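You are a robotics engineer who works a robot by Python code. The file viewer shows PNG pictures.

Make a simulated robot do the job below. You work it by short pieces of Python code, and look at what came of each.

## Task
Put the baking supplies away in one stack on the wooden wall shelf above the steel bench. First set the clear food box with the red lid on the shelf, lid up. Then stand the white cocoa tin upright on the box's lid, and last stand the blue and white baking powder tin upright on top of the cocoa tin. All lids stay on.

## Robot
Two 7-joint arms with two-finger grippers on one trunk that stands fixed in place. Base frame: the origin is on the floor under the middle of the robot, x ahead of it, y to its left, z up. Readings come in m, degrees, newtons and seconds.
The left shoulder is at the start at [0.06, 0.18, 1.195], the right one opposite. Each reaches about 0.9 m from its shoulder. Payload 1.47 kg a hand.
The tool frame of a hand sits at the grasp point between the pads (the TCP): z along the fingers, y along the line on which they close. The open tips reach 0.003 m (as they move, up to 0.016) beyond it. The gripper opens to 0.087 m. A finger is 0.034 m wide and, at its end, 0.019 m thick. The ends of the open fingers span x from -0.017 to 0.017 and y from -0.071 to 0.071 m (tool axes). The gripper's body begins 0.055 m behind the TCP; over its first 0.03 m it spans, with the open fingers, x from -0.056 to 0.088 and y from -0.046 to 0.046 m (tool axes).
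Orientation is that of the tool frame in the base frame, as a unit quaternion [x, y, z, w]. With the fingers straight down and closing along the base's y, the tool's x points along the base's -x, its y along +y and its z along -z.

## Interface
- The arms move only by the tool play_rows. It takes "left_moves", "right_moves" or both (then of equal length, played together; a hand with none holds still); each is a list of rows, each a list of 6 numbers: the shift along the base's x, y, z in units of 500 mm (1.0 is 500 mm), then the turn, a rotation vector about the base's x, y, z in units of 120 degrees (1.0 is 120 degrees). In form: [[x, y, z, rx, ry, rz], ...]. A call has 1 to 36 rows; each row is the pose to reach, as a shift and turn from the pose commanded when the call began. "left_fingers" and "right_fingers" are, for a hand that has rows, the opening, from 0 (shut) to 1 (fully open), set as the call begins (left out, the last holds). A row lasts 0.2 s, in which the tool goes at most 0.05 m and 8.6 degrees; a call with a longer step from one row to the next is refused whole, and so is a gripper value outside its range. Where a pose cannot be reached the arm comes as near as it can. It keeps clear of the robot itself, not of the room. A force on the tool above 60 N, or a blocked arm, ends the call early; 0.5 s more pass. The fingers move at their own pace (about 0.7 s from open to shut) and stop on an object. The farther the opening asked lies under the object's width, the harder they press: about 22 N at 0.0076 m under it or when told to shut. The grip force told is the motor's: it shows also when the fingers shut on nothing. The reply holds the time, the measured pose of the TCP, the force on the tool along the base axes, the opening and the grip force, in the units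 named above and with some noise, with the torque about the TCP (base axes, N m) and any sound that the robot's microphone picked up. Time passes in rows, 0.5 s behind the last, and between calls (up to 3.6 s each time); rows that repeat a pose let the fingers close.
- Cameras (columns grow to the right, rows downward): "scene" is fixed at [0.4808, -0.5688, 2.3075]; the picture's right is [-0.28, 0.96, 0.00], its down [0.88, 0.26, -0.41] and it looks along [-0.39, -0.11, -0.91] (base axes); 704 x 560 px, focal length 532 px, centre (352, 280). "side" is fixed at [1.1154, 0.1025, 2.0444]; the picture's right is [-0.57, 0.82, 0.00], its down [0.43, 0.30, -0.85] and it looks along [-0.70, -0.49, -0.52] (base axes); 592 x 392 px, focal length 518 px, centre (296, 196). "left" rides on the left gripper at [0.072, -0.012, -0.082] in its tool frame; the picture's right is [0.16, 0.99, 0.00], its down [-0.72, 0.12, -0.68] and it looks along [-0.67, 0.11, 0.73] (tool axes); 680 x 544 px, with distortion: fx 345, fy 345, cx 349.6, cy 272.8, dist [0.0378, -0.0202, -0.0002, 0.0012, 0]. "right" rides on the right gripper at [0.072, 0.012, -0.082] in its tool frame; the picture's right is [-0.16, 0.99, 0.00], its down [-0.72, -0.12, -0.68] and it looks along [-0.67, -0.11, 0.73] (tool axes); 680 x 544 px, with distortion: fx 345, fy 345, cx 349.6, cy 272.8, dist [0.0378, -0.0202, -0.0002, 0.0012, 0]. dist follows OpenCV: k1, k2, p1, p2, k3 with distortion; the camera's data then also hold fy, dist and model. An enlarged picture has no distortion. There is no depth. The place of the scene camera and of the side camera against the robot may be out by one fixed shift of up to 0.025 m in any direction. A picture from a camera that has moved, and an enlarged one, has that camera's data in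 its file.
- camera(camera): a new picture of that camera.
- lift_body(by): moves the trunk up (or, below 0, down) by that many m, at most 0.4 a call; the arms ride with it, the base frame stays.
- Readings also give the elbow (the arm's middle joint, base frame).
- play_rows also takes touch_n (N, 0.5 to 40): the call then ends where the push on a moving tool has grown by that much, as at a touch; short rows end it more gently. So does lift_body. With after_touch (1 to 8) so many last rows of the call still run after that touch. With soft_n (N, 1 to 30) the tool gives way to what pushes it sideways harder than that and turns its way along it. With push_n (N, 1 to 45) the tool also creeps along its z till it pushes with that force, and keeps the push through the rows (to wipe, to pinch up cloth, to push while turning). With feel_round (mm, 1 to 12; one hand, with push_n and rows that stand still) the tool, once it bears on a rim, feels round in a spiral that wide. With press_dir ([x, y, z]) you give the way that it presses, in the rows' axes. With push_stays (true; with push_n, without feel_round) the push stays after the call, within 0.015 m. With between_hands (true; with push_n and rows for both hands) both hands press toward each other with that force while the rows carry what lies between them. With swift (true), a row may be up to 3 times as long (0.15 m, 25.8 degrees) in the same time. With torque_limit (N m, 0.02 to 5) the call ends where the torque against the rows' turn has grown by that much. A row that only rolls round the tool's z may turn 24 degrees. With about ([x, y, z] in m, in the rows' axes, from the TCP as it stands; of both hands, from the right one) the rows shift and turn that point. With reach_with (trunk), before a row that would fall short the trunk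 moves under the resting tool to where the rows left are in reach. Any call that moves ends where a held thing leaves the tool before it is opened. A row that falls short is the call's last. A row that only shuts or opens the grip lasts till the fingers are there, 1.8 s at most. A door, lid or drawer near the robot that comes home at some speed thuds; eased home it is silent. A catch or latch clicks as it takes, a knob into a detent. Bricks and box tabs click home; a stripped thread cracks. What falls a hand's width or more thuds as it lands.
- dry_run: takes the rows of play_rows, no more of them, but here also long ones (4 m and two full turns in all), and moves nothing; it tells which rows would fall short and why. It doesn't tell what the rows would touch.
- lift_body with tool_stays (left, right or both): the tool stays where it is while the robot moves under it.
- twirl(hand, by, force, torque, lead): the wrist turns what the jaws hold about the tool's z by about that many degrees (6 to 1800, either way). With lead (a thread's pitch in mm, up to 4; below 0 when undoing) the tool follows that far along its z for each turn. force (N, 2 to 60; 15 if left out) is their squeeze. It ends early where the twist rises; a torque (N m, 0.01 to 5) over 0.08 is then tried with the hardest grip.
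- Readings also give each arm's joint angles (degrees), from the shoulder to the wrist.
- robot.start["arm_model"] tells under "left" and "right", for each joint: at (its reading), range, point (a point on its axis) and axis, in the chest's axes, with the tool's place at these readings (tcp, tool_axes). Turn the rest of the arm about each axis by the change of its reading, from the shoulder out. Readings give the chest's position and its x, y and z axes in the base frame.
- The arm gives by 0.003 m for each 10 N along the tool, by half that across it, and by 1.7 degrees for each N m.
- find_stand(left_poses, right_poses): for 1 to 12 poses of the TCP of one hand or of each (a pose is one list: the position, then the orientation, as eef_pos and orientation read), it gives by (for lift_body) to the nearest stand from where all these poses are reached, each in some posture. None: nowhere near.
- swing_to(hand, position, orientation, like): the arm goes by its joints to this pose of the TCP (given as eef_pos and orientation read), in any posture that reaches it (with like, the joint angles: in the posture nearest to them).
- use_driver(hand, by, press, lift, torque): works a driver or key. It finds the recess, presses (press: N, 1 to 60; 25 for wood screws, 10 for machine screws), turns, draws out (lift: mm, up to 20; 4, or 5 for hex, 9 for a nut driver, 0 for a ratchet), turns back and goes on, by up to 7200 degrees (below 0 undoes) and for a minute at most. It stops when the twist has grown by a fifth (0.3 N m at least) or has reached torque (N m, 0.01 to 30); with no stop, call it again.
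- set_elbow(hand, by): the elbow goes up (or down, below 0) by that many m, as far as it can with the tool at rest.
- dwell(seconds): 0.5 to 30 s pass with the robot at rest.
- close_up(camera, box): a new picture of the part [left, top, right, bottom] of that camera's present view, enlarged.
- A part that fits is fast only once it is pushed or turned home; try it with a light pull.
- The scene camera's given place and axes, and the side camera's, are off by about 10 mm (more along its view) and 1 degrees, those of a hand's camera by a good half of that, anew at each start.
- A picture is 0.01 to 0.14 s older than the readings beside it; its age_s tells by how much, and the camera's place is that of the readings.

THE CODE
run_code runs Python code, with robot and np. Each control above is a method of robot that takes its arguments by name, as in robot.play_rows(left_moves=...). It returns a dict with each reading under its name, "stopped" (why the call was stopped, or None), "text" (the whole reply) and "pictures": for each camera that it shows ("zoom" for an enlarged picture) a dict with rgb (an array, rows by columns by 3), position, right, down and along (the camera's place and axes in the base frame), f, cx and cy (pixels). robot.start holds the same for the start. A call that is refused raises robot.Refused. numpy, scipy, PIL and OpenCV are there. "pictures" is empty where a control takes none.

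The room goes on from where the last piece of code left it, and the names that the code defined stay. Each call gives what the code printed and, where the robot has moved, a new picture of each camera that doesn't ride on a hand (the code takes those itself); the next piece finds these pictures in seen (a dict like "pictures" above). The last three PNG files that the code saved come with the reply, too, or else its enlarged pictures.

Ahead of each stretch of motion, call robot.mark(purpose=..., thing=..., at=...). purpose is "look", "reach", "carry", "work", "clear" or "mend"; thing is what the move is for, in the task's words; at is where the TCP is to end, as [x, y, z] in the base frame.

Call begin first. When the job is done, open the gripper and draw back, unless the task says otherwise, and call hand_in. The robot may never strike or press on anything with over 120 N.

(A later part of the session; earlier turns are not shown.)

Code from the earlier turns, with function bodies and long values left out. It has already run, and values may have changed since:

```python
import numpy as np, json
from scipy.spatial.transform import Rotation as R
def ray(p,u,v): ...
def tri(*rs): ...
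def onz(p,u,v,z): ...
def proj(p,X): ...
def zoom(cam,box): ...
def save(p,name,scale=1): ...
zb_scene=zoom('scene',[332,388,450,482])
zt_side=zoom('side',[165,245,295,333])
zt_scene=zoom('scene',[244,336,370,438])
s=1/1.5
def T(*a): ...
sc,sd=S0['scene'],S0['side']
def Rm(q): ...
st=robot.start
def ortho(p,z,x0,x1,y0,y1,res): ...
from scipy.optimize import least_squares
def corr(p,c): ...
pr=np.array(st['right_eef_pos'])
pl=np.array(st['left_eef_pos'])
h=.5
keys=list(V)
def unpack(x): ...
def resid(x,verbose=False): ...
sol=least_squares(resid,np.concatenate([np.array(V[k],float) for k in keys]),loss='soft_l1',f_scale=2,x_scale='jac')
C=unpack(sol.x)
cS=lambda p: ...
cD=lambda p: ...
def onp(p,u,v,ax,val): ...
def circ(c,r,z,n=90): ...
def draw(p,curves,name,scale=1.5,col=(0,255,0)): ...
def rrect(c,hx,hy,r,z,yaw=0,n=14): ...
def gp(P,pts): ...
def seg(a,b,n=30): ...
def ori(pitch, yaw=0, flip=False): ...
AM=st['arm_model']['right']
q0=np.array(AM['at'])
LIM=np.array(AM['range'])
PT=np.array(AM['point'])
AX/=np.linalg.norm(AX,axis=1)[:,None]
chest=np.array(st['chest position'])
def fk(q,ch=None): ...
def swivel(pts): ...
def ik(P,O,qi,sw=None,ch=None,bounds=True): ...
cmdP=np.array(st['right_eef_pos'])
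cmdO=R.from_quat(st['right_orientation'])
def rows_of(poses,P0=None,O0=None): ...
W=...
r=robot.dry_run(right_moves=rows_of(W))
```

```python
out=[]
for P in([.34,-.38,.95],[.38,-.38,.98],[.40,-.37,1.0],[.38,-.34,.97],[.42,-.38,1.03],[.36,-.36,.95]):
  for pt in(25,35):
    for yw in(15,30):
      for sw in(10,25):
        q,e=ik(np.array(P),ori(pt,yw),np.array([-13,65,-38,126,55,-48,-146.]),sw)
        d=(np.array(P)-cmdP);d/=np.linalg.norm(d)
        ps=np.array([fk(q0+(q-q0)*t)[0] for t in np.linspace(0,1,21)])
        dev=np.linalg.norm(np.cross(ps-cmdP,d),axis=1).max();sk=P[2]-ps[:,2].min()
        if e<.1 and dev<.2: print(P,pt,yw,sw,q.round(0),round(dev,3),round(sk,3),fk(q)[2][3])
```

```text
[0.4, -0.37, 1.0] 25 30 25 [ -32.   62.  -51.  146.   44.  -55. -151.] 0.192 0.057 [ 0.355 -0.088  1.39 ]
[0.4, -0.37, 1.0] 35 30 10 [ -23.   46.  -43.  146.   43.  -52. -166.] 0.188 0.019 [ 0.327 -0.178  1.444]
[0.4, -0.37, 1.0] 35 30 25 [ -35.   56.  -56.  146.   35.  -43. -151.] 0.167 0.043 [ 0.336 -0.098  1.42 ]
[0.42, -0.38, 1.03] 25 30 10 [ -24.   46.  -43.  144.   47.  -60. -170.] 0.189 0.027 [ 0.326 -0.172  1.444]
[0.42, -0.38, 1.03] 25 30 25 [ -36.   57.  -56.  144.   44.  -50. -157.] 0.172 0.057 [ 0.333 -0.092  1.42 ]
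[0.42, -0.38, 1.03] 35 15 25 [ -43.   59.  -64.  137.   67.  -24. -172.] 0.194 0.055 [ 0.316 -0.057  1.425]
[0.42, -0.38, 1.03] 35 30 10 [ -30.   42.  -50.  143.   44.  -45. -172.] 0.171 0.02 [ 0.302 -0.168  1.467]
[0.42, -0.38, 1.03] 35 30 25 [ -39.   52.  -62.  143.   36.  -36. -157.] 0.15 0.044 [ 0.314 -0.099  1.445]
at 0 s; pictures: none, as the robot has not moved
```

```python
LG=np.array([pl+[0,y,z] for y,z in((-.07,.01),(-.055,0),(0,.06),(-.04,.07),(.055,0))]+[pl+[-.08,-.012,.07]])
def segd(a,b,X):
    d=b-a;t=np.clip((X-a)@d/(d@d),0,1);return np.linalg.norm(X-a-t[:,None]*d,axis=1).min()
def clr(q):
    pts=fk(q)[2];return min(segd(pts[1],pts[3],LG),segd(pts[3],pts[5],LG))
for P in([.44,-.44,1.0],[.46,-.42,1.0],[.46,-.46,1.02],[.48,-.44,1.0],[.44,-.48,1.03],[.44,-.42,.97]):
  for pt in(30,40):
    for yw in(25,35):
      for sw in(15,25):
        q,e=ik(np.array(P),ori(pt,yw),np.array([-13,65,-38,126,55,-48,-146.]),sw)
        d=(np.array(P)-cmdP);d/=np.linalg.norm(d)
        qs=[q0+(q-q0)*t for t in np.linspace(0,1,21)]
        ps=np.array([fk(x)[0] for x in qs])
        dev=np.linalg.norm(np.cross(ps-cmdP,d),axis=1).max();sk=P[2]-ps[:,2].min()
        if e<.1 and dev<.195 and sk<.04: print(P,pt,yw,sw,q.round(0),round(dev,3),round(sk,3),round(min(clr(x) for x in qs),3))
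```

```text
[0.44, -0.44, 1.0] 30 25 15 [ -17.   49.  -47.  134.   44.  -48. -169.] 0.178 0.019 0.14
[0.44, -0.44, 1.0] 30 25 25 [ -24.   56.  -56.  134.   40.  -42. -159.] 0.165 0.036 0.133
[0.44, -0.44, 1.0] 30 35 15 [ -14.   48.  -48.  137.   27.  -54. -165.] 0.153 0.016 0.148
[0.44, -0.44, 1.0] 30 35 25 [ -22.   55.  -57.  137.   23.  -49. -154.] 0.14 0.032 0.14
[0.44, -0.44, 1.0] 40 25 15 [ -19.   45.  -51.  133.   41.  -35. -172.] 0.162 0.01 0.123
[0.44, -0.44, 1.0] 40 25 25 [ -26.   52.  -60.  133.   32.  -29. -157.] 0.142 0.025 0.117
[0.44, -0.44, 1.0] 40 35 15 [ -17.   44.  -52.  136.   23.  -39. -165.] 0.134 0.008 0.13
[0.44, -0.44, 1.0] 40 35 25 [ -24.   51.  -61.  136.   14.  -36. -150.] 0.117 0.021 0.12
[0.46, -0.42, 1.0] 30 25 15 [ -21.   51.  -47.  132.   50.  -46. -172.] 0.179 0.019 0.131
[0.46, -0.42, 1.0] 30 25 25 [ -27.   58.  -55.  132.   47.  -39. -163.] 0.166 0.035 0.125
[0.46, -0.42, 1.0] 30 35 15 [ -18.   49.  -47.  135.   33.  -51. -166.] 0.153 0.016 0.138
[0.46, -0.42, 1.0] 30 35 25 [ -25.   56.  -56.  135.   29.  -46. -156.] 0.138 0.032 0.13
[0.46, -0.42, 1.0] 40 25 15 [ -25.   49.  -53.  131.   46.  -31. -172.] 0.159 0.015 0.112
[0.46, -0.42, 1.0] 40 25 25 [ -29.   54.  -59.  131.   40.  -26. -162.] 0.145 0.024 0.11
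[0.46, -0.42, 1.0] 40 35 15 [ -20.   45.  -51.  134.   29.  -36. -167.] 0.136 0.008 0.119
[0.46, -0.42, 1.0] 40 35 25 [ -27.   53.  -60.  134.   20.  -32. -152.] 0.116 0.022 0.114
[0.46, -0.46, 1.02] 30 25 15 [ -19.   48.  -52.  130.   43.  -43. -172.] 0.163 0.02 0.129
[0.46, -0.46, 1.02] 30 25 25 [ -24.   54.  -59.  130.   40.  -38. -164.] 0.151 0.034 0.126
[0.46, -0.46, 1.02] 30 35 15 [ -15.   45.  -51.  134.   27.  -48. -168.] 0.137 0.014 0.139
[0.46, -0.46, 1.02] 30 35 25 [ -22.   52.  -60.  134.   21.  -44. -156.] 0.123 0.031 0.13
[0.46, -0.46, 1.02] 40 25 15 [ -23.   46.  -58.  129.   40.  -27. -172.] 0.144 0.015 0.113
[0.46, -0.46, 1.02] 40 25 25 [ -26.   50.  -63.  129.   33.  -24. -162.] 0.13 0.024 0.11
[0.46, -0.46, 1.02] 40 35 15 [ -18.   42.  -55.  131.   23.  -33. -168.] 0.121 0.007 0.126
[0.46, -0.46, 1.02] 40 35 25 [ -24.   49.  -64.  131.   11.  -30. -151.] 0.1 0.021 0.113
[0.48, -0.44, 1.0] 30 25 15 [ -21.   53.  -50.  127.   49.  -42. -172.] 0.167 0.019 0.139
[0.48, -0.44, 1.0] 30 25 25 [ -24.   57.  -55.  127.   46.  -37. -166.] 0.158 0.029 0.136
[0.48, -0.44, 1.0] 30 35 15 [ -16.   49.  -47.  131.   32.  -48. -169.] 0.145 0.011 0.148
[0.48, -0.44, 1.0] 30 35 25 [ -22.   56.  -56.  131.   28.  -43. -157.] 0.129 0.027 0.14
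[0.48, -0.44, 1.0] 40 25 15 [ -23.   51.  -55.  126.   45.  -27. -172.] 0.149 0.014 0.123
[0.48, -0.44, 1.0] 40 25 25 [ -26.   54.  -59.  126.   41.  -24. -166.] 0.139 0.021 0.122
[0.48, -0.44, 1.0] 40 35 15 [ -17.   46.  -51.  129.   29.  -33. -169.] 0.129 0.006 0.132
[0.48, -0.44, 1.0] 40 35 25 [ -24.   53.  -60.  129.   19.  -30. -153.] 0.108 0.018 0.124
[0.44, -0.48, 1.03] 30 25 15 [ -17.   44.  -52.  133.   38.  -44. -172.] 0.161 0.018 0.133
[0.44, -0.48, 1.03] 30 25 25 [ -23.   51.  -61.  133.   33.  -39. -161.] 0.147 0.036 0.123
[0.44, -0.48, 1.03] 30 35 15 [ -14.   42.  -53.  135.   21.  -49. -167.] 0.133 0.014 0.143
[0.44, -0.48, 1.03] 30 35 25 [ -20.   49.  -62.  135.   16.  -46. -154.] 0.12 0.032 0.13
[0.44, -0.48, 1.03] 40 25 15 [ -20.   42.  -59.  131.   35.  -29. -172.] 0.142 0.014 0.118
[0.44, -0.48, 1.03] 40 25 25 [ -25.   48.  -66.  131.   25.  -25. -158.] 0.124 0.026 0.109
[0.44, -0.48, 1.03] 40 35 15 [ -17.   39.  -58.  133.   16.  -33. -166.] 0.115 0.008 0.132
[0.44, -0.48, 1.03] 40 35 25 [ -23.   47.  -67.  133.    5.  -31. -148.] 0.097 0.022 0.113
[0.44, -0.42, 0.97] 30 25 15 [ -16.   54.  -43.  133.   46.  -51. -166.] 0.191 0.018 0.157
[0.44, -0.42, 0.97] 30 25 25 [ -23.   61.  -51.  133.   44.  -45. -157.] 0.179 0.033 0.147
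[0.44, -0.42, 0.97] 30 35 15 [ -13.   53.  -43.  137.   31.  -57. -162.] 0.168 0.015 0.167
[0.44, -0.42, 0.97] 30 35 25 [ -20.   60.  -52.  137.   28.  -52. -152.] 0.157 0.03 0.156
[0.44, -0.42, 0.97] 40 25 15 [ -18.   50.  -46.  133.   42.  -38. -168.] 0.173 0.009 0.142
[0.44, -0.42, 0.97] 40 25 25 [ -25.   57.  -55.  133.   35.  -32. -155.] 0.155 0.022 0.134
[0.44, -0.42, 0.97] 40 35 15 [ -15.   49.  -47.  136.   26.  -43. -163.] 0.149 0.007 0.148
[0.44, -0.42, 0.97] 40 35 25 [ -22.   56.  -56.  136.   18.  -39. -149.] 0.134 0.019 0.14
at 0 s; pictures: none, as the robot has not moved
```

```python
P=np.array([.44,-.44,1.01]);O=ori(30,28)
q,e=ik(P,O,np.array([-13,65,-38,126,55,-48,-146.]),21);print(q,e)
robot.mark(purpose='reach',thing='clear food box with the red lid',at=[.271,-.49,.892])
r=robot.swing_to(hand='right',position=P.tolist(),orientation=O.as_quat().tolist(),like=q.tolist())
print(r['text'])
cmdP=P;cmdO=O;last=r
H1=robot.camera(camera='right')['pictures']['right'];save(H1,'a.png',1.5)
```

```text
[ -22.694   51.582  -54.233  135.659   36.551  -45.312 -162.266] 1.5186696258808808e-05
clock: 4.5
left_eef_pos: [0.3165, -0.0578, 1.5291]
left_orientation: [0.0, 1.0, 0.0, 0.0]
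left_ft_force: [-0.9, -1.4, -0.1]
left_moment: [0.0, 0.0, -0.02]
left_opening: 0.0868
left_grip_force: 0.0
left_joint angles: [-68.3, 18.7, -15.9, 64.3, -7.6, 113.5, 50.3]
left_elbow: [0.1274, 0.1667, 1.5544]
right_eef_pos: [0.4393, -0.4403, 1.0096]
right_orientation: [0.742, -0.448, 0.429, 0.257]
right_ft_force: [-0.2, -0.5, -0.9]
right_moment: [0.0, 0.02, 0.01]
right_opening: 0.0869
right_grip_force: 0.1
right_joint angles: [-24.5, 53.8, -56.6, 135.8, 35.1, -43.9, -158.7]
right_elbow: [0.3476, -0.1549, 1.4157]
trunk travel left (down, up): [-0.194, 0.036]
chest position: [0.0294, 0.0002, 1.1943]
chest axes: [[1.0, 0.0, -0.0001], [0.0, 1.0, 0.0], [0.0001, 0.0, 1.0]]
at 5 s; pictures: scene, side, a.png
```

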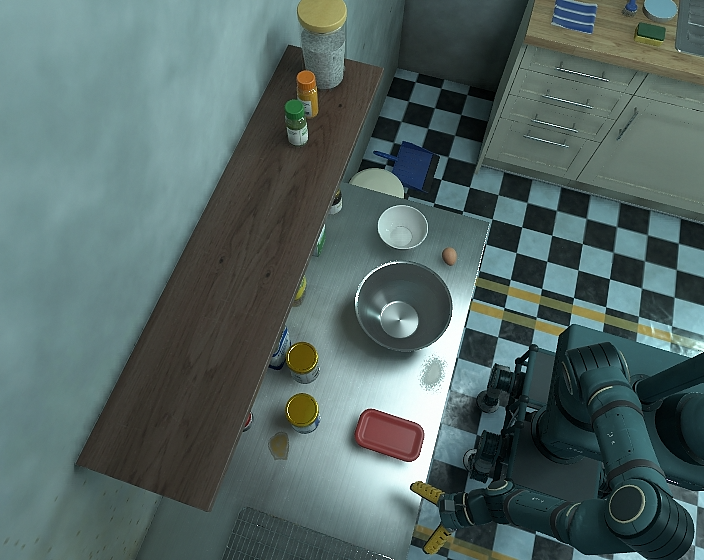

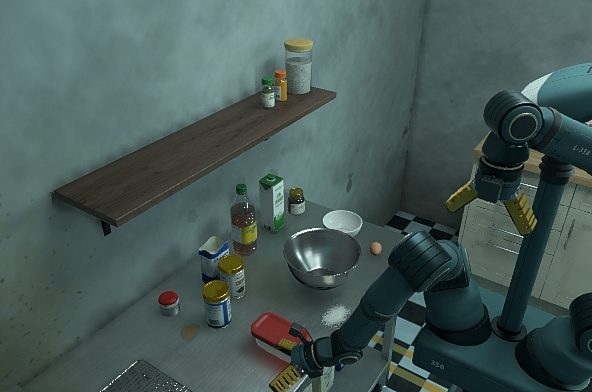

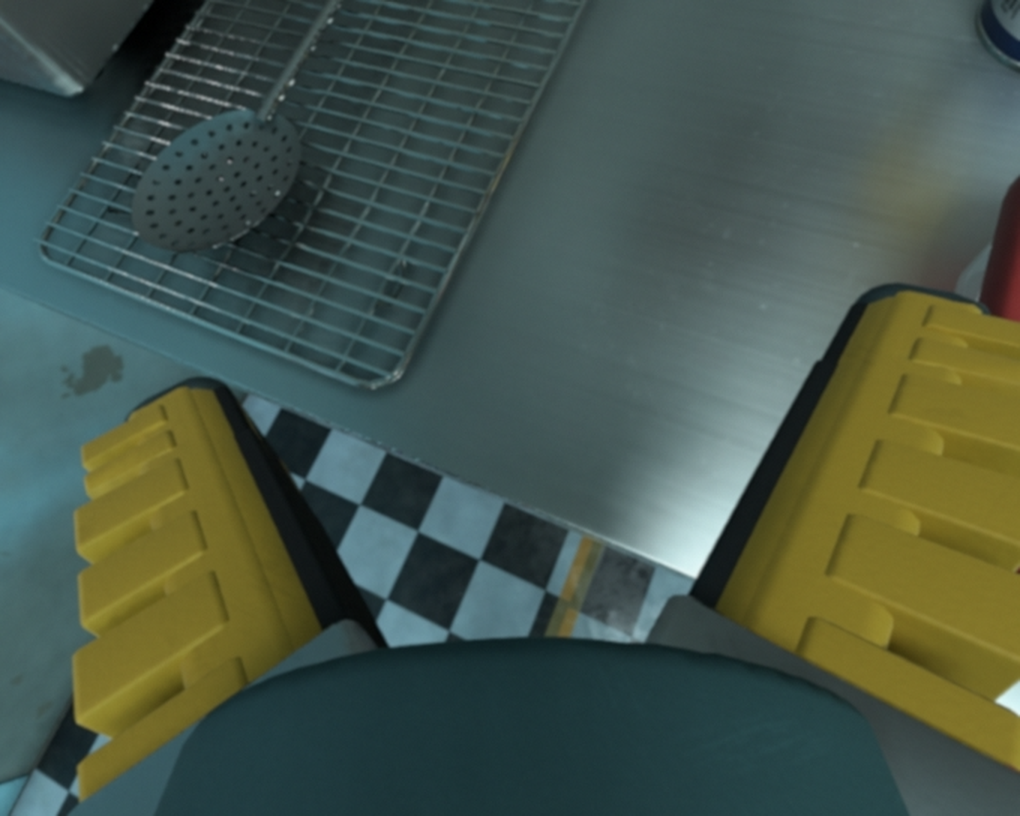

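```python
def tool_pt(p,u,v,xt,P,O):
    o,d=ray(p,u,v);M=O.as_matrix();o=M.T@(o-P);d=M.T@d;return o+d*(xt-o[0])/d[0]
Pm=np.array(last['right_eef_pos']);Om=R.from_quat(last['right_orientation'])
np.set_printoptions(precision=4)
print('cam in tool',Om.inv().apply(H1['position']-Pm))
for u,v,xt in((222,385,.0135),(858,298,.0135),(80,447,.0166),(822,362,.0135),(352,622,.0135),(690,594,.0135)):
    print(tool_pt(H1,u*s,v*s,xt,Pm,Om))
def grip_pts(P,O):
    out=[]
    for k in('screw','rib','tip','root'):
        a=C[k]
        for sx in(1,-1):
            for sy in(1,-1): out.append(P+O.apply([a[0]*sx,a[1]*sy,-a[2]]))
    return np.array(out)
z1s=zoom('scene',[395,466,513,560]);z1d=zoom('side',[255,326,355,392])
draw(cS(z1s),[grip_pts(Pm,Om)],'a.png',1.5,(255,0,0));draw(cD(z1d),[grip_pts(Pm,Om)],'b.png',2,(255,0,0))
W=[([.33,-.42,.93],ori(18,10)),([.271,-.44,.895],ori(5)),([.271,-.493,.893],ori(5)),([.28,-.52,1.0],ori(0)),([.3,-.6,1.15],ori(0)),([.24,-.63,1.44],ori(0)),([.15,-.84,1.42],ori(0)),([.2,-.7,1.42],ori(0)),([.18,-.7,.95],ori(0)),([.166,-.805,.935],ori(0)),([.18,-.7,1.2],ori(0)),([.15,-.72,1.53],ori(0)),([.15,-.885,1.53],ori(0)),([.15,-.885,1.63],ori(0))]
print(robot.dry_run(right_moves=rows_of(W))['text'])
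```

```text
cam in tool [ 0.0738  0.011  -0.082 ]
[ 0.0135 -0.0633  0.002 ]
[0.0135 0.064  0.0036]
[ 0.0166 -0.0811 -0.016 ]
[ 0.0135  0.0512 -0.0131]
[ 0.0135 -0.0207 -0.0521]
[ 0.0135  0.0212 -0.0517]
right hand would fall short: row 7, 8, 9, 10, 11, 12, 13, 14 (row 7: the arm would meet the other arm; short by 0.224 m and 0.0 degrees; another posture of the arm reaches the last pose; with reach_with the robot looks for a place from which the rows are in reach)
at 5 s; pictures: scene, side, a.png, b.png
```

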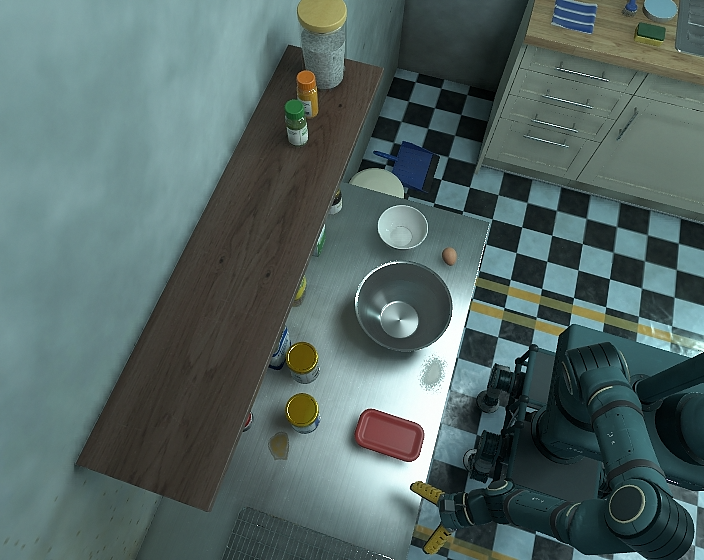

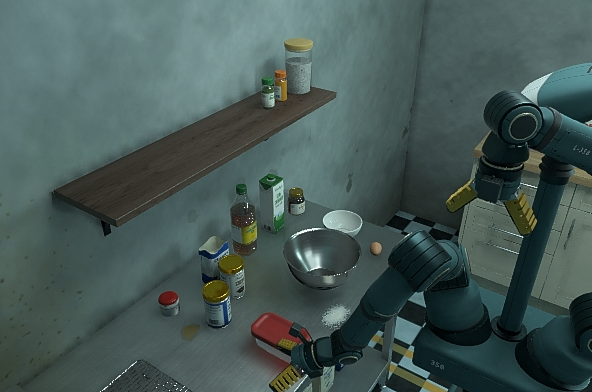

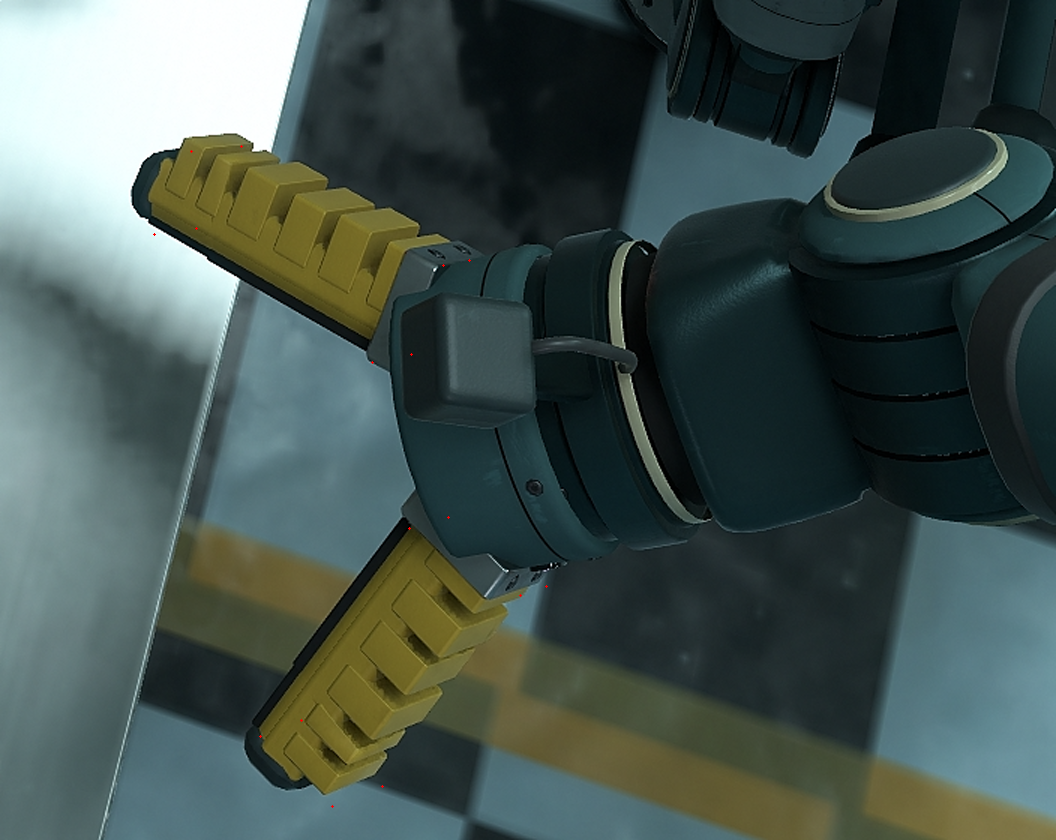

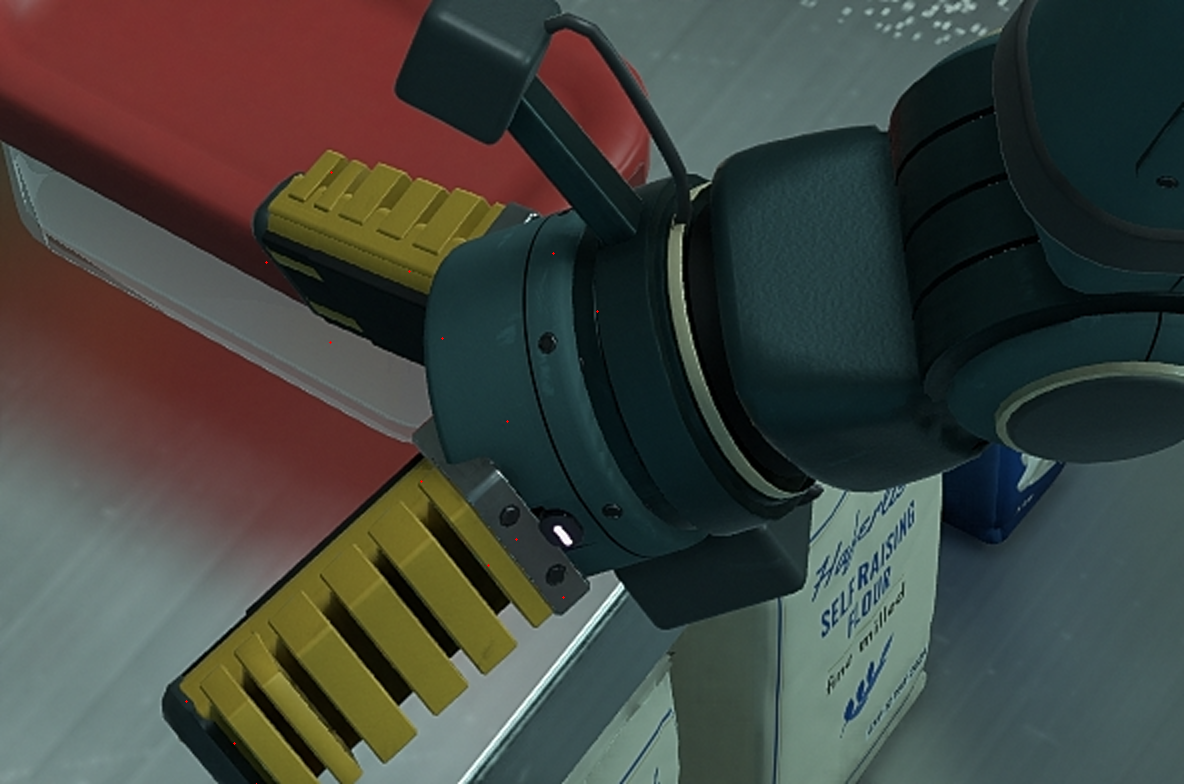

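```python
GO=[]  # cam,pic,scale,uv,P,O,key,sx,sy
for uv,k,sx,sy in(((436,254),'screw',1,1),((461,251),'screw',-1,1),((513,582),'screw',1,-1),((537,574),'screw',-1,-1),((326,794),'rib',1,-1),((378,772),'rib',-1,-1),((183,138),'rib',1,1),((252,724),'tip',1,-1),((148,218),'tip',1,1),((534,487),'bscrew',1,-1)):
    GO.append(('scene',z1s,s,uv,(cmdP+Pm)/2,cmdO,k,sx,sy))
for uv,k,sx,sy in(((510,515),'screw',1,-1),((556,574),'screw',-1,-1),((177,678),'tip',1,-1),((264,237),'tip',1,1),((327,150),'rib',1,1),((547,342),'bscrew',1,-1)):
    GO.append(('side',z1d,h,uv,(cmdP+Pm)/2,cmdO,k,sx,sy))
pr=(pr+fk(q0)[0])/2
def resid2(x,verbose=False):
    v=unpack(x);r=list(resid(x,verbose))
    for cam,p,k,uv,P,O,key,sx,sy in GO:
        a=v[key];X=P+O.apply([a[0]*sx,a[1]*sy,-a[2]])
        o,d=ray(corr(p,v[cam]),uv[0]*k-.5*(1-k),uv[1]*k-.5*(1-k));e=X-o;e/=np.linalg.norm(e);rr=(e-d)/.0008;r.extend(rr)
        if verbose and np.linalg.norm(rr)>1.5:print(cam,uv,np.linalg.norm(rr).round(1))
    return np.array(r)
sol=least_squares(resid2,sol.x,loss='soft_l1',f_scale=2,x_scale='jac');resid2(sol.x,True);C=unpack(sol.x)
sd_=unpack(np.sqrt(np.diag(np.linalg.inv(sol.jac.T@sol.jac))))
for k in keys:print(k,C[k],sd_[k])
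pre=[([.33,-.42,.93],ori(18,10)),([.271,-.44,.895],ori(5)),([.271,-.493,.893],ori(5))]
for mid in ([([.28,-.52,1.0],ori(0)),([.3,-.62,1.15],ori(0)),([.3,-.63,1.42],ori(0)),([.25,-.84,1.42],ori(0))],
            [([.28,-.56,1.0],ori(0)),([.22,-.63,1.15],ori(0)),([.15,-.63,1.42],ori(0)),([.12,-.84,1.42],ori(0))],
            [([.3,-.56,1.0],ori(0)),([.38,-.63,1.15],ori(0,20)),([.38,-.65,1.42],ori(0,30)),([.3,-.75,1.43],ori(0,15)),([.15,-.84,1.42],ori(0))],
            [([.3,-.56,1.0],ori(0)),([.38,-.63,1.15],ori(0)),([.38,-.63,1.42],ori(0)),([.3,-.75,1.43],ori(0)),([.15,-.84,1.42],ori(0))]):
    print(robot.dry_run(right_moves=rows_of(pre+mid))['text'])
```

```text
scene (521, 506) 1.7
scene [ 0.0062 -0.025  -0.0057  0.0086  0.0006  0.0217] [0.0015 0.002  0.0013 0.0018 0.0013 0.0023]
side [ 0.0117 -0.0192 -0.0003  0.0009 -0.0036 -0.0142] [0.0019 0.0022 0.0013 0.0016 0.0012 0.0023]
right [ 0.0012 -0.0009 -0.0018  0.0013  0.0008 -0.0059] [0.0032 0.0029 0.003  0.004  0.0045 0.0046]
shift [ 0.0073 -0.0186 -0.0024] [0.0054 0.0059 0.0053]
yaw [-0.0037] [0.0024]
screw [0.0093 0.0367 0.0713] [0.0004 0.0003 0.0011]
bscrew [0.0307 0.017  0.0899] [0.0009 0.0005 0.0012]
nub [0.0452 0.1028] [0.0009 0.0013]
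rib [0.0169 0.0742 0.0157] [0.0004 0.0003 0.0011]
tip [0.0147 0.0573 0.0003] [0.0009 0.0004 0.0011]
root [0.0147 0.0188 0.0498] [0.0011 0.0007 0.0013]
shelf [ 0.5497 -0.4462 -0.8065 -1.0432  1.3703] [0.0012 0.0027 0.0011 0.0014 0.0011]
bench [-0.445  -0.4267  0.8611] [0.0026 0.0016 0.0018]
corner [-1.8493 -1.0377] [0.0056 0.0069]
t1 [-1.7805 -0.9114] [0.0055 0.0067]
t2 [-1.6293 -0.9131] [0.0051 0.0063]
green [-0.1928 -0.9229  1.4725] [0.0024 0.0018 0.0019]
orange [-0.2739 -0.9269  1.4713] [0.0027 0.002  0.002 ]
st1 [ 0.4048 -0.7837] [0.0014 0.0017]
st2 [ 0.4147 -0.8126] [0.0015 0.0017]
tab [ 0.2986 -0.465   0.9223] [0.0011 0.0012 0.002 ]
cocoa [ 0.1679 -0.8163  0.9879] [0.0016 0.0015 0.0022]
bp [ 0.2921 -0.7719  0.9886] [0.0013 0.0013 0.0019]
timer [ 0.346  -0.9295  0.9176] [0.0028 0.0045 0.0048]
every row is in reach
right hand would fall short: row 6 (row 6: the arm would meet the other arm; short by 0.011 m and 0.0 degrees; another posture of the arm reaches the last pose; with reach_with the robot looks for a place from which the rows are in reach)
every row is in reach
every row is in reach
at 5 s; pictures: scene, side
```

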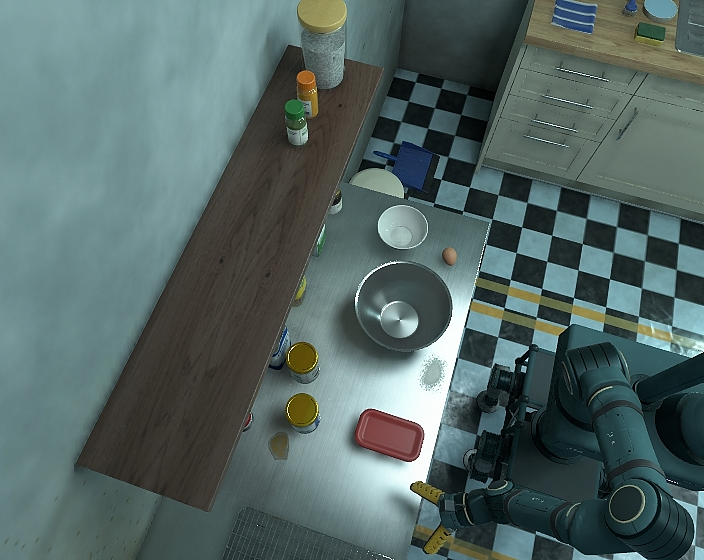

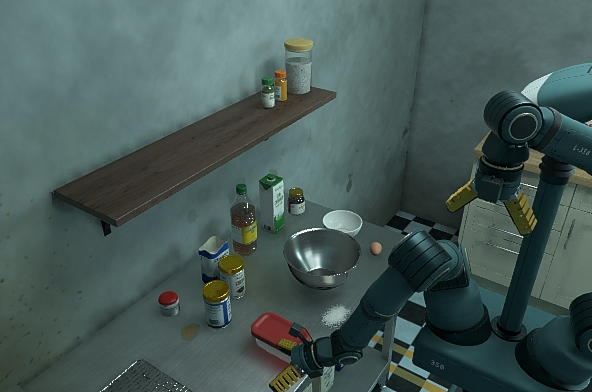

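```python
from scipy.interpolate import PchipInterpolator
def path(W,v=.04,w=6.5,nmin=3,ramp=.3,P0=None,O0=None):
    P0=cmdP if P0 is None else P0;O0=cmdO if O0 is None else O0
    X=np.array([np.r_[P0,0,0,0]]+[np.r_[P,np.degrees((O*O0.inv()).as_rotvec())] for P,O in W])
    cost=lambda D:np.maximum(np.linalg.norm(D[:,:3],axis=1)/v,np.linalg.norm(D[:,3:],axis=1)/w)
    t=np.r_[0,np.cumsum(cost(np.diff(X,axis=0)))]
    Y=PchipInterpolator(t,X)(np.linspace(0,t[-1],1500));L=np.r_[0,np.cumsum(cost(np.diff(Y,axis=0)))]
    n=max(nmin,int(np.ceil(L[-1]+min(4,L[-1]*.7))))
    k=np.arange(n)+.5;m=min(4,n/2);sp=np.minimum(1,np.minimum(k,n-k)/m);u=np.cumsum(sp)/sp.sum()*L[-1]
    Z=np.array([np.interp(u,L,Y[:,i]) for i in range(6)]).T
    return [(z[:3],R.from_rotvec(np.radians(z[3:]))*O0) for z in Z]
def show(r):
    print('stopped',r['stopped'],'t',r.get('clock'))
    for k in('right_eef_pos','right_ft_force','right_moment','right_opening','right_grip_force','right_joint angles','right_elbow','chest position'):print(' ',k,r.get(k))
    M=Rm(r['right_orientation']);print('  pitch,yaw,roll',np.degrees([-np.arcsin(M[2,2]),np.arctan2(M[0,2],-M[1,2]),np.arcsin(M[2,1])]).round(1))
    for l in r['text'].split('\n'):
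        if not l.startswith(('left_','right_','clock','chest','trunk')):print('  *',l)
def play(poses,**kw):
    global cmdP,cmdO,last
    r=robot.play_rows(right_moves=rows_of(poses),**kw);last=r
    if r['stopped']: cmdP=np.array(r['right_eef_pos']);cmdO=R.from_quat(r['right_orientation'])
    else: cmdP=np.array(poses[-1][0],float);cmdO=poses[-1][1]
    show(r);return r
def dry(poses): 
    t=robot.dry_run(right_moves=rows_of(poses))['text'];print(len(poses),t);return t.startswith('every row')
L=np.array([onz(cS(zb_scene),u*s,v*s,.920) for u,v in [(830,430),(787,598),(203,402),(253,243)]]);print(L,L.mean(0))
ps=path([([.34,-.42,.935],ori(16,11)),([.274,-.44,.889],ori(4))],v=.035,w=5)
if dry(ps):
    play(ps)
    H2=robot.camera(camera='right')['pictures']['right'];save(H2,'a.png',1.5)
    z2d=zoom('side',[245,305,375,392]);z2s=zoom('scene',[350,385,490,497])
    draw(cD(z2d),[grip_pts(cmdP,cmdO)],'b.png',2,(255,0,0));draw(cS(z2s),[grip_pts(cmdP,cmdO)],'c.png',1.5,(255,0,0))
```

```text
[[ 0.2507 -0.4642  0.92  ]
 [ 0.2981 -0.4644  0.92  ]
 [ 0.2969 -0.6347  0.92  ]
 [ 0.2505 -0.6343  0.92  ]] [ 0.274  -0.5494  0.92  ]
12 every row is in reach
stopped None t 7.4
  right_eef_pos [0.2731, -0.4407, 0.8877]
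  right_ft_force [0.6, 0.5, -0.3]
  right_moment [0.02, 0.04, 0.01]
  right_opening 0.0869
  right_grip_force 0.0
  right_joint angles [-15.6, 94.4, -42.2, 129.3, 86.1, -59.4, -143.4]
  right_elbow [0.413, -0.0914, 1.1687]
  chest position [0.0293, 0.0001, 1.1937]
  pitch,yaw,roll [ 3.8  0.2 -0.1]
  * right joints allow a turn about the tool's z of: [320.0, -20.0]
at 7 s; pictures: scene, side, a.png, b.png, c.png
```

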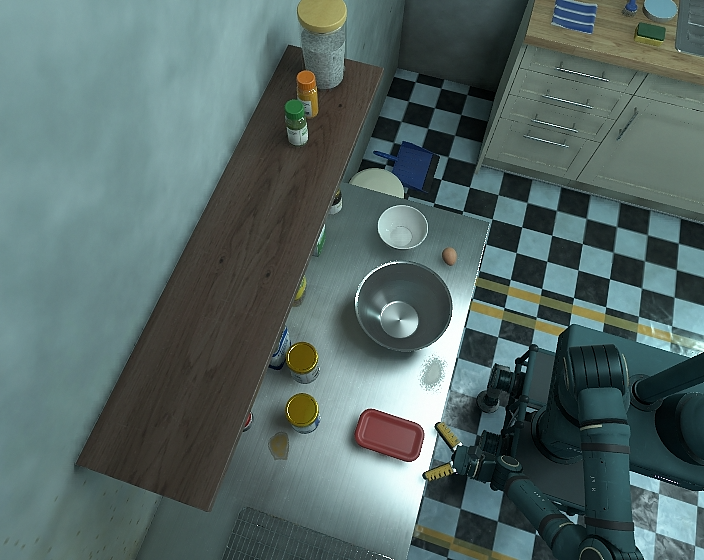

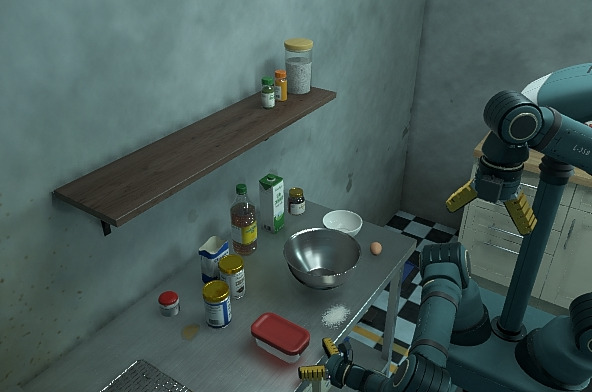

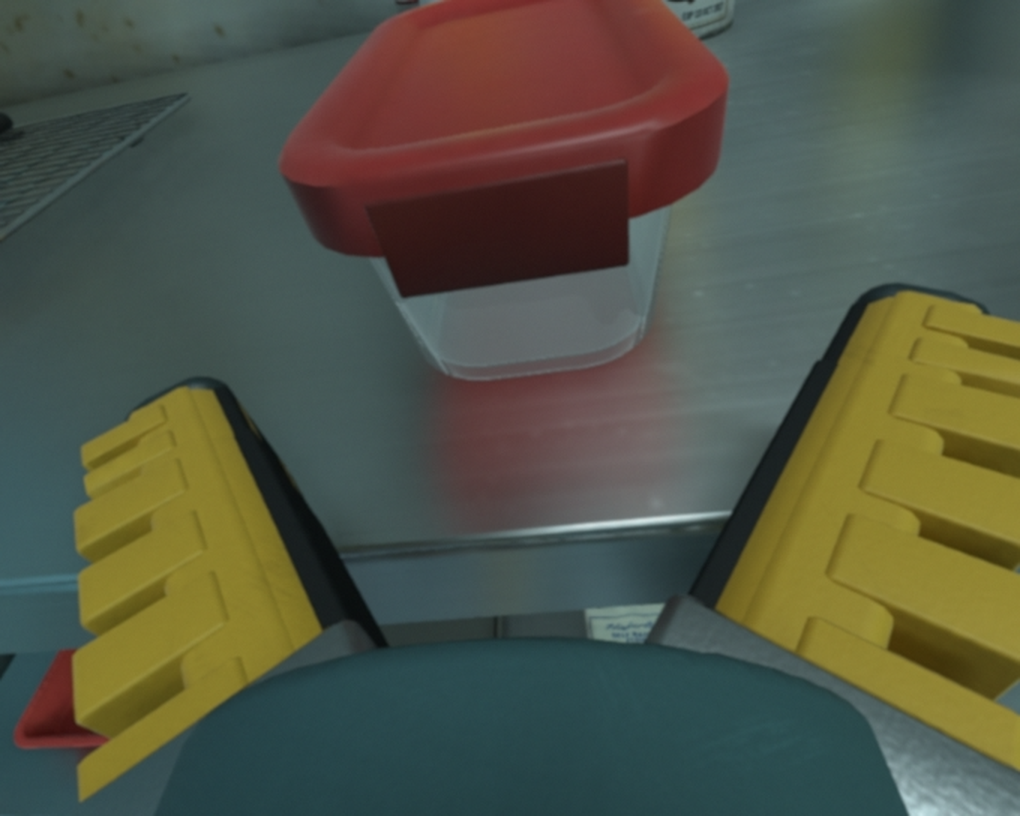

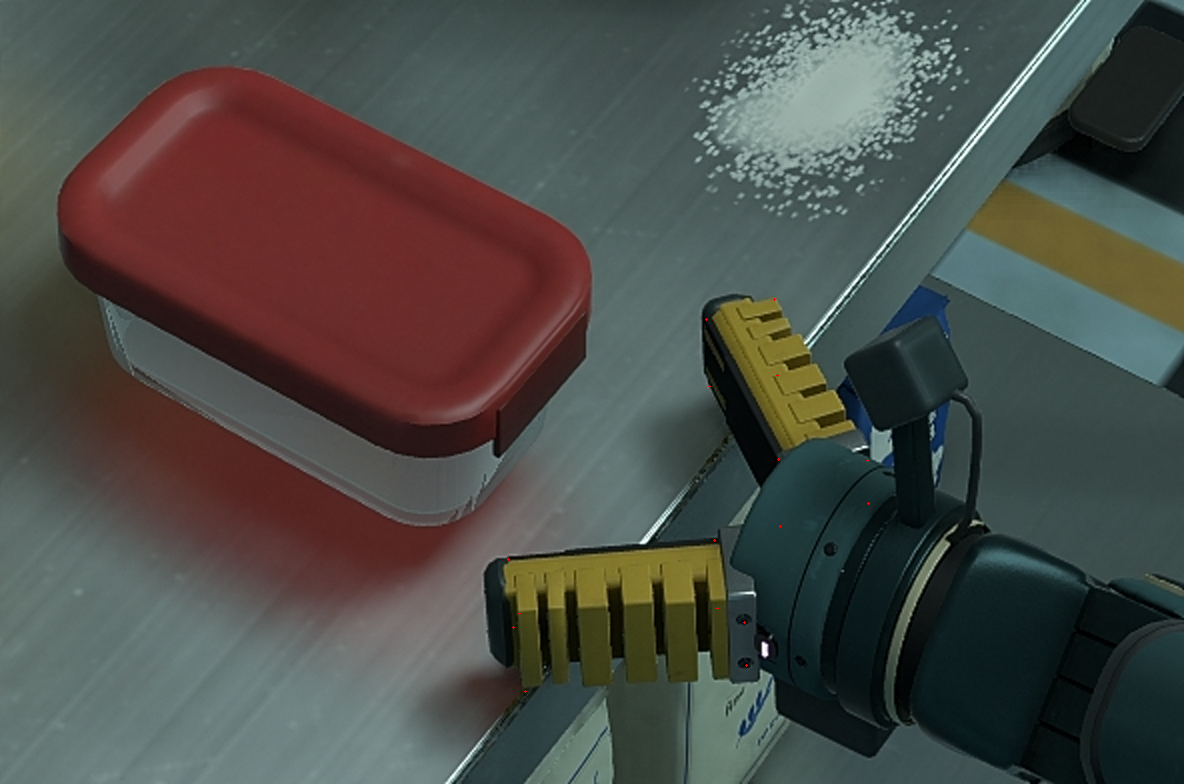

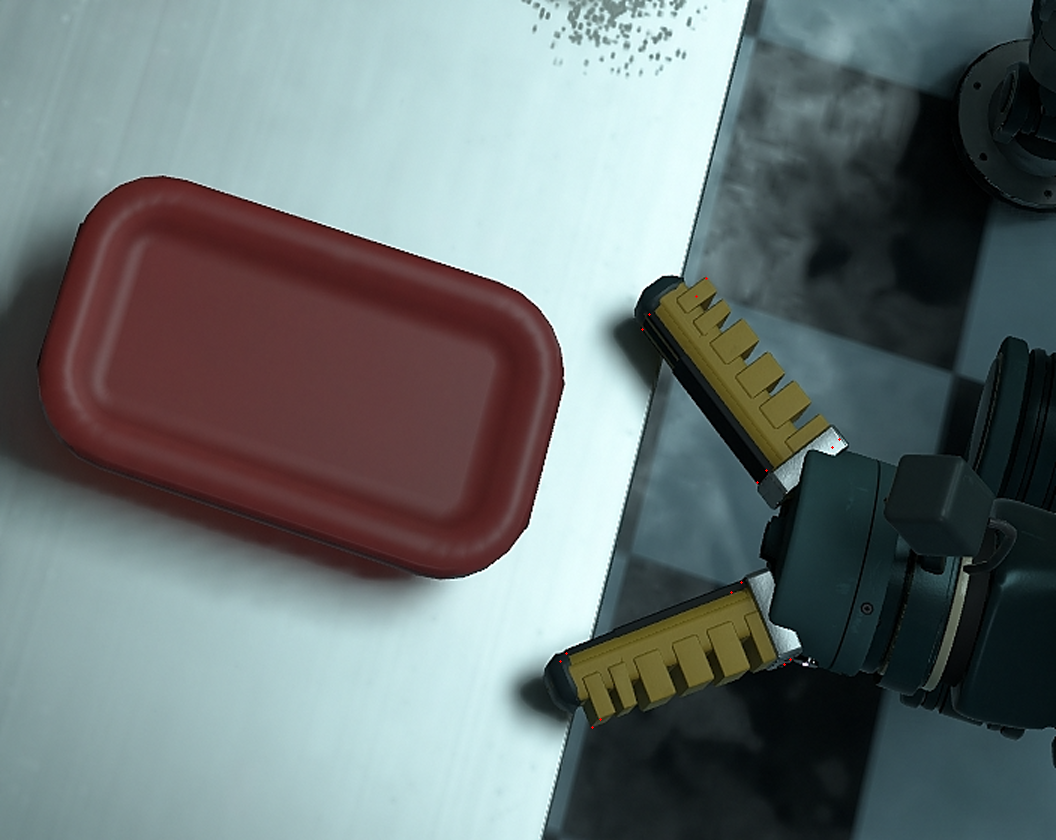

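```python
print(np.array([onp(H2,u*s,v*s,1,-.4645) for u,v in[(366,208),(627,160),(401,297),(629,265)]]))
print(np.array([onz(H2,u*s,v*s,.8615) for u,v in[(447,375),(480,380),(535,374),(590,367),(640,342),(345,552),(730,516)]]))
print(T((H2,366,208,s),(cD(z2d),498,412,h),(cS(z2s),528,523,s)))
bc=(.274,-.5494)
cur=[rrect(bc,.049,.0835,.027,.9125),rrect(bc,.035,.0705,.016,.863),rrect(bc,.035,.0705,.016,.895)]
draw(H2,cur,'a.png',1.5)
print('cyl front',[onz(cS(z2s),u*s,v*s,z) for u,v,z in((806,455,.905),(775,555,.92),(777,625,.91),(762,540,.889))])
print('cube',[onp(cD(z2d),u*h,v*h,0,.274+.016) for u,v in((778,712),(875,757))])
```

```text
[[ 0.3001 -0.4645  0.9239]
 [ 0.2487 -0.4645  0.9247]
 [ 0.3002 -0.4645  0.9028]
 [ 0.2486 -0.4645  0.9024]]
[[ 0.3025 -0.4825  0.8615]
 [ 0.2918 -0.4783  0.8615]
 [ 0.2749 -0.4779  0.8615]
 [ 0.2585 -0.4779  0.8615]
 [ 0.2426 -0.4862  0.8615]
 [ 0.3219 -0.4245  0.8615]
 [ 0.2332 -0.4247  0.8615]]
(array([ 0.2995, -0.4647,  0.9237]), [np.float64(0.0007251066392248615), np.float64(0.0007010498852360718), np.float64(0.0012632928092845862)])
cyl front [array([ 0.2461, -0.3792,  0.905 ]), array([ 0.2828, -0.3841,  0.92  ]), array([ 0.3026, -0.377 ,  0.91  ]), array([ 0.2748, -0.3847,  0.889 ])]
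cube [array([ 0.29  , -0.3676,  0.8416]), array([ 0.29  , -0.3334,  0.845 ])]
at 7 s; pictures: a.png
```

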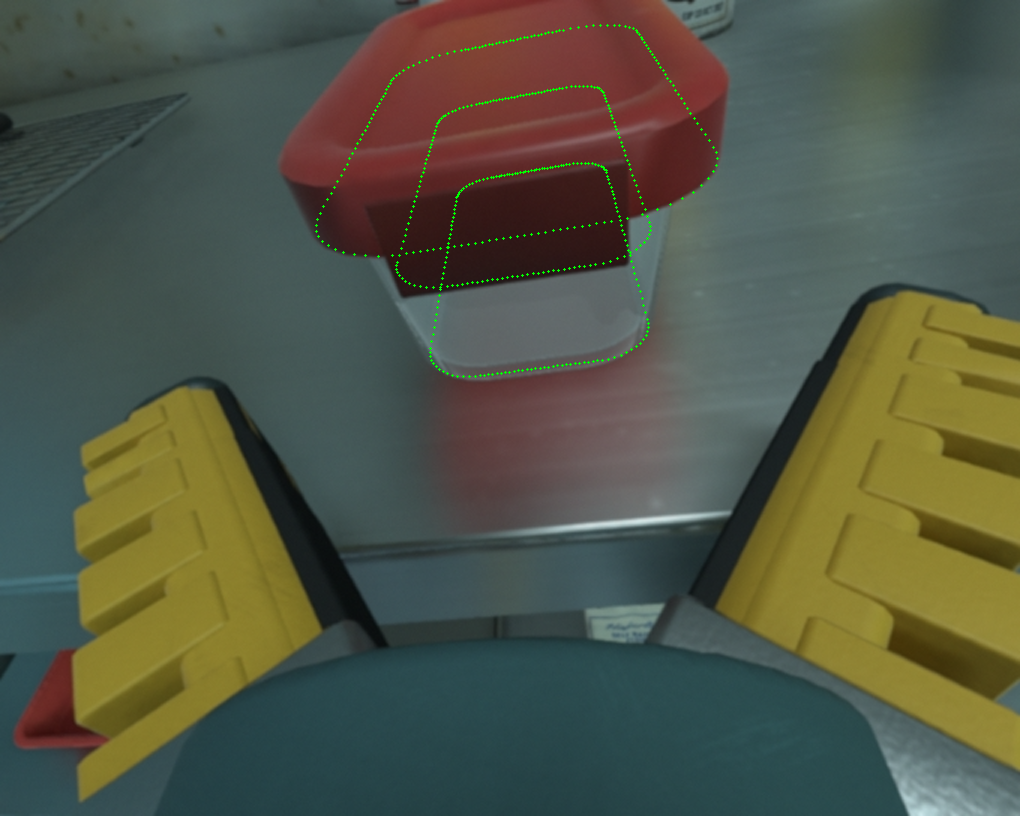

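```python
ps=path([([.2745,-.487,.8905],ori(5))],v=.012)
r=play(ps,touch_n=6)
if not r['stopped']:
    play([(cmdP,cmdO)],right_fingers=0.0)
def look(sidebox,scenebox=None):
    global Hc,Zd,Zs
    Hc=robot.camera(camera='right')['pictures']['right'];save(Hc,'a.png',1.5)
    Zd=cD(zoom('side',sidebox));save(Zd,'b.png',2)
    if scenebox: Zs=cS(zoom('scene',scenebox));save(Zs,'c.png',1.5)
look([245,305,375,392],[350,385,490,497])
```

```text
stopped None t 9.8
  right_eef_pos [0.2755, -0.4865, 0.8906]
  right_ft_force [-0.1, 0.6, 0.3]
  right_moment [-0.05, 0.01, 0.01]
  right_opening 0.0869
  right_grip_force 0.1
  right_joint angles [-10.8, 94.2, -48.3, 127.6, 78.0, -56.5, -141.2]
  right_elbow [0.4172, -0.1256, 1.1594]
  chest position [0.0293, 0.0002, 1.1937]
  pitch,yaw,roll [4.8 0.1 0.2]
  * right joints allow a turn about the tool's z of: [340.0, -30.0]
stopped None t 11.5
  right_eef_pos [0.2752, -0.4862, 0.8909]
  right_ft_force [0.6, 0.9, 0.6]
  right_moment [-0.03, 0.07, -0.01]
  right_opening 0.0461
  right_grip_force 22.6
  right_joint angles [-10.8, 94.1, -48.3, 127.7, 78.0, -56.5, -140.9]
  right_elbow [0.42, -0.1253, 1.1617]
  chest position [0.0293, 0.0003, 1.1938]
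  pitch,yaw,roll [ 4.8 -0.2 -0.1]
  * right joints allow a turn about the tool's z of: [340.0, -30.0]
at 12 s; pictures: scene, side, a.png, b.png, c.png
```

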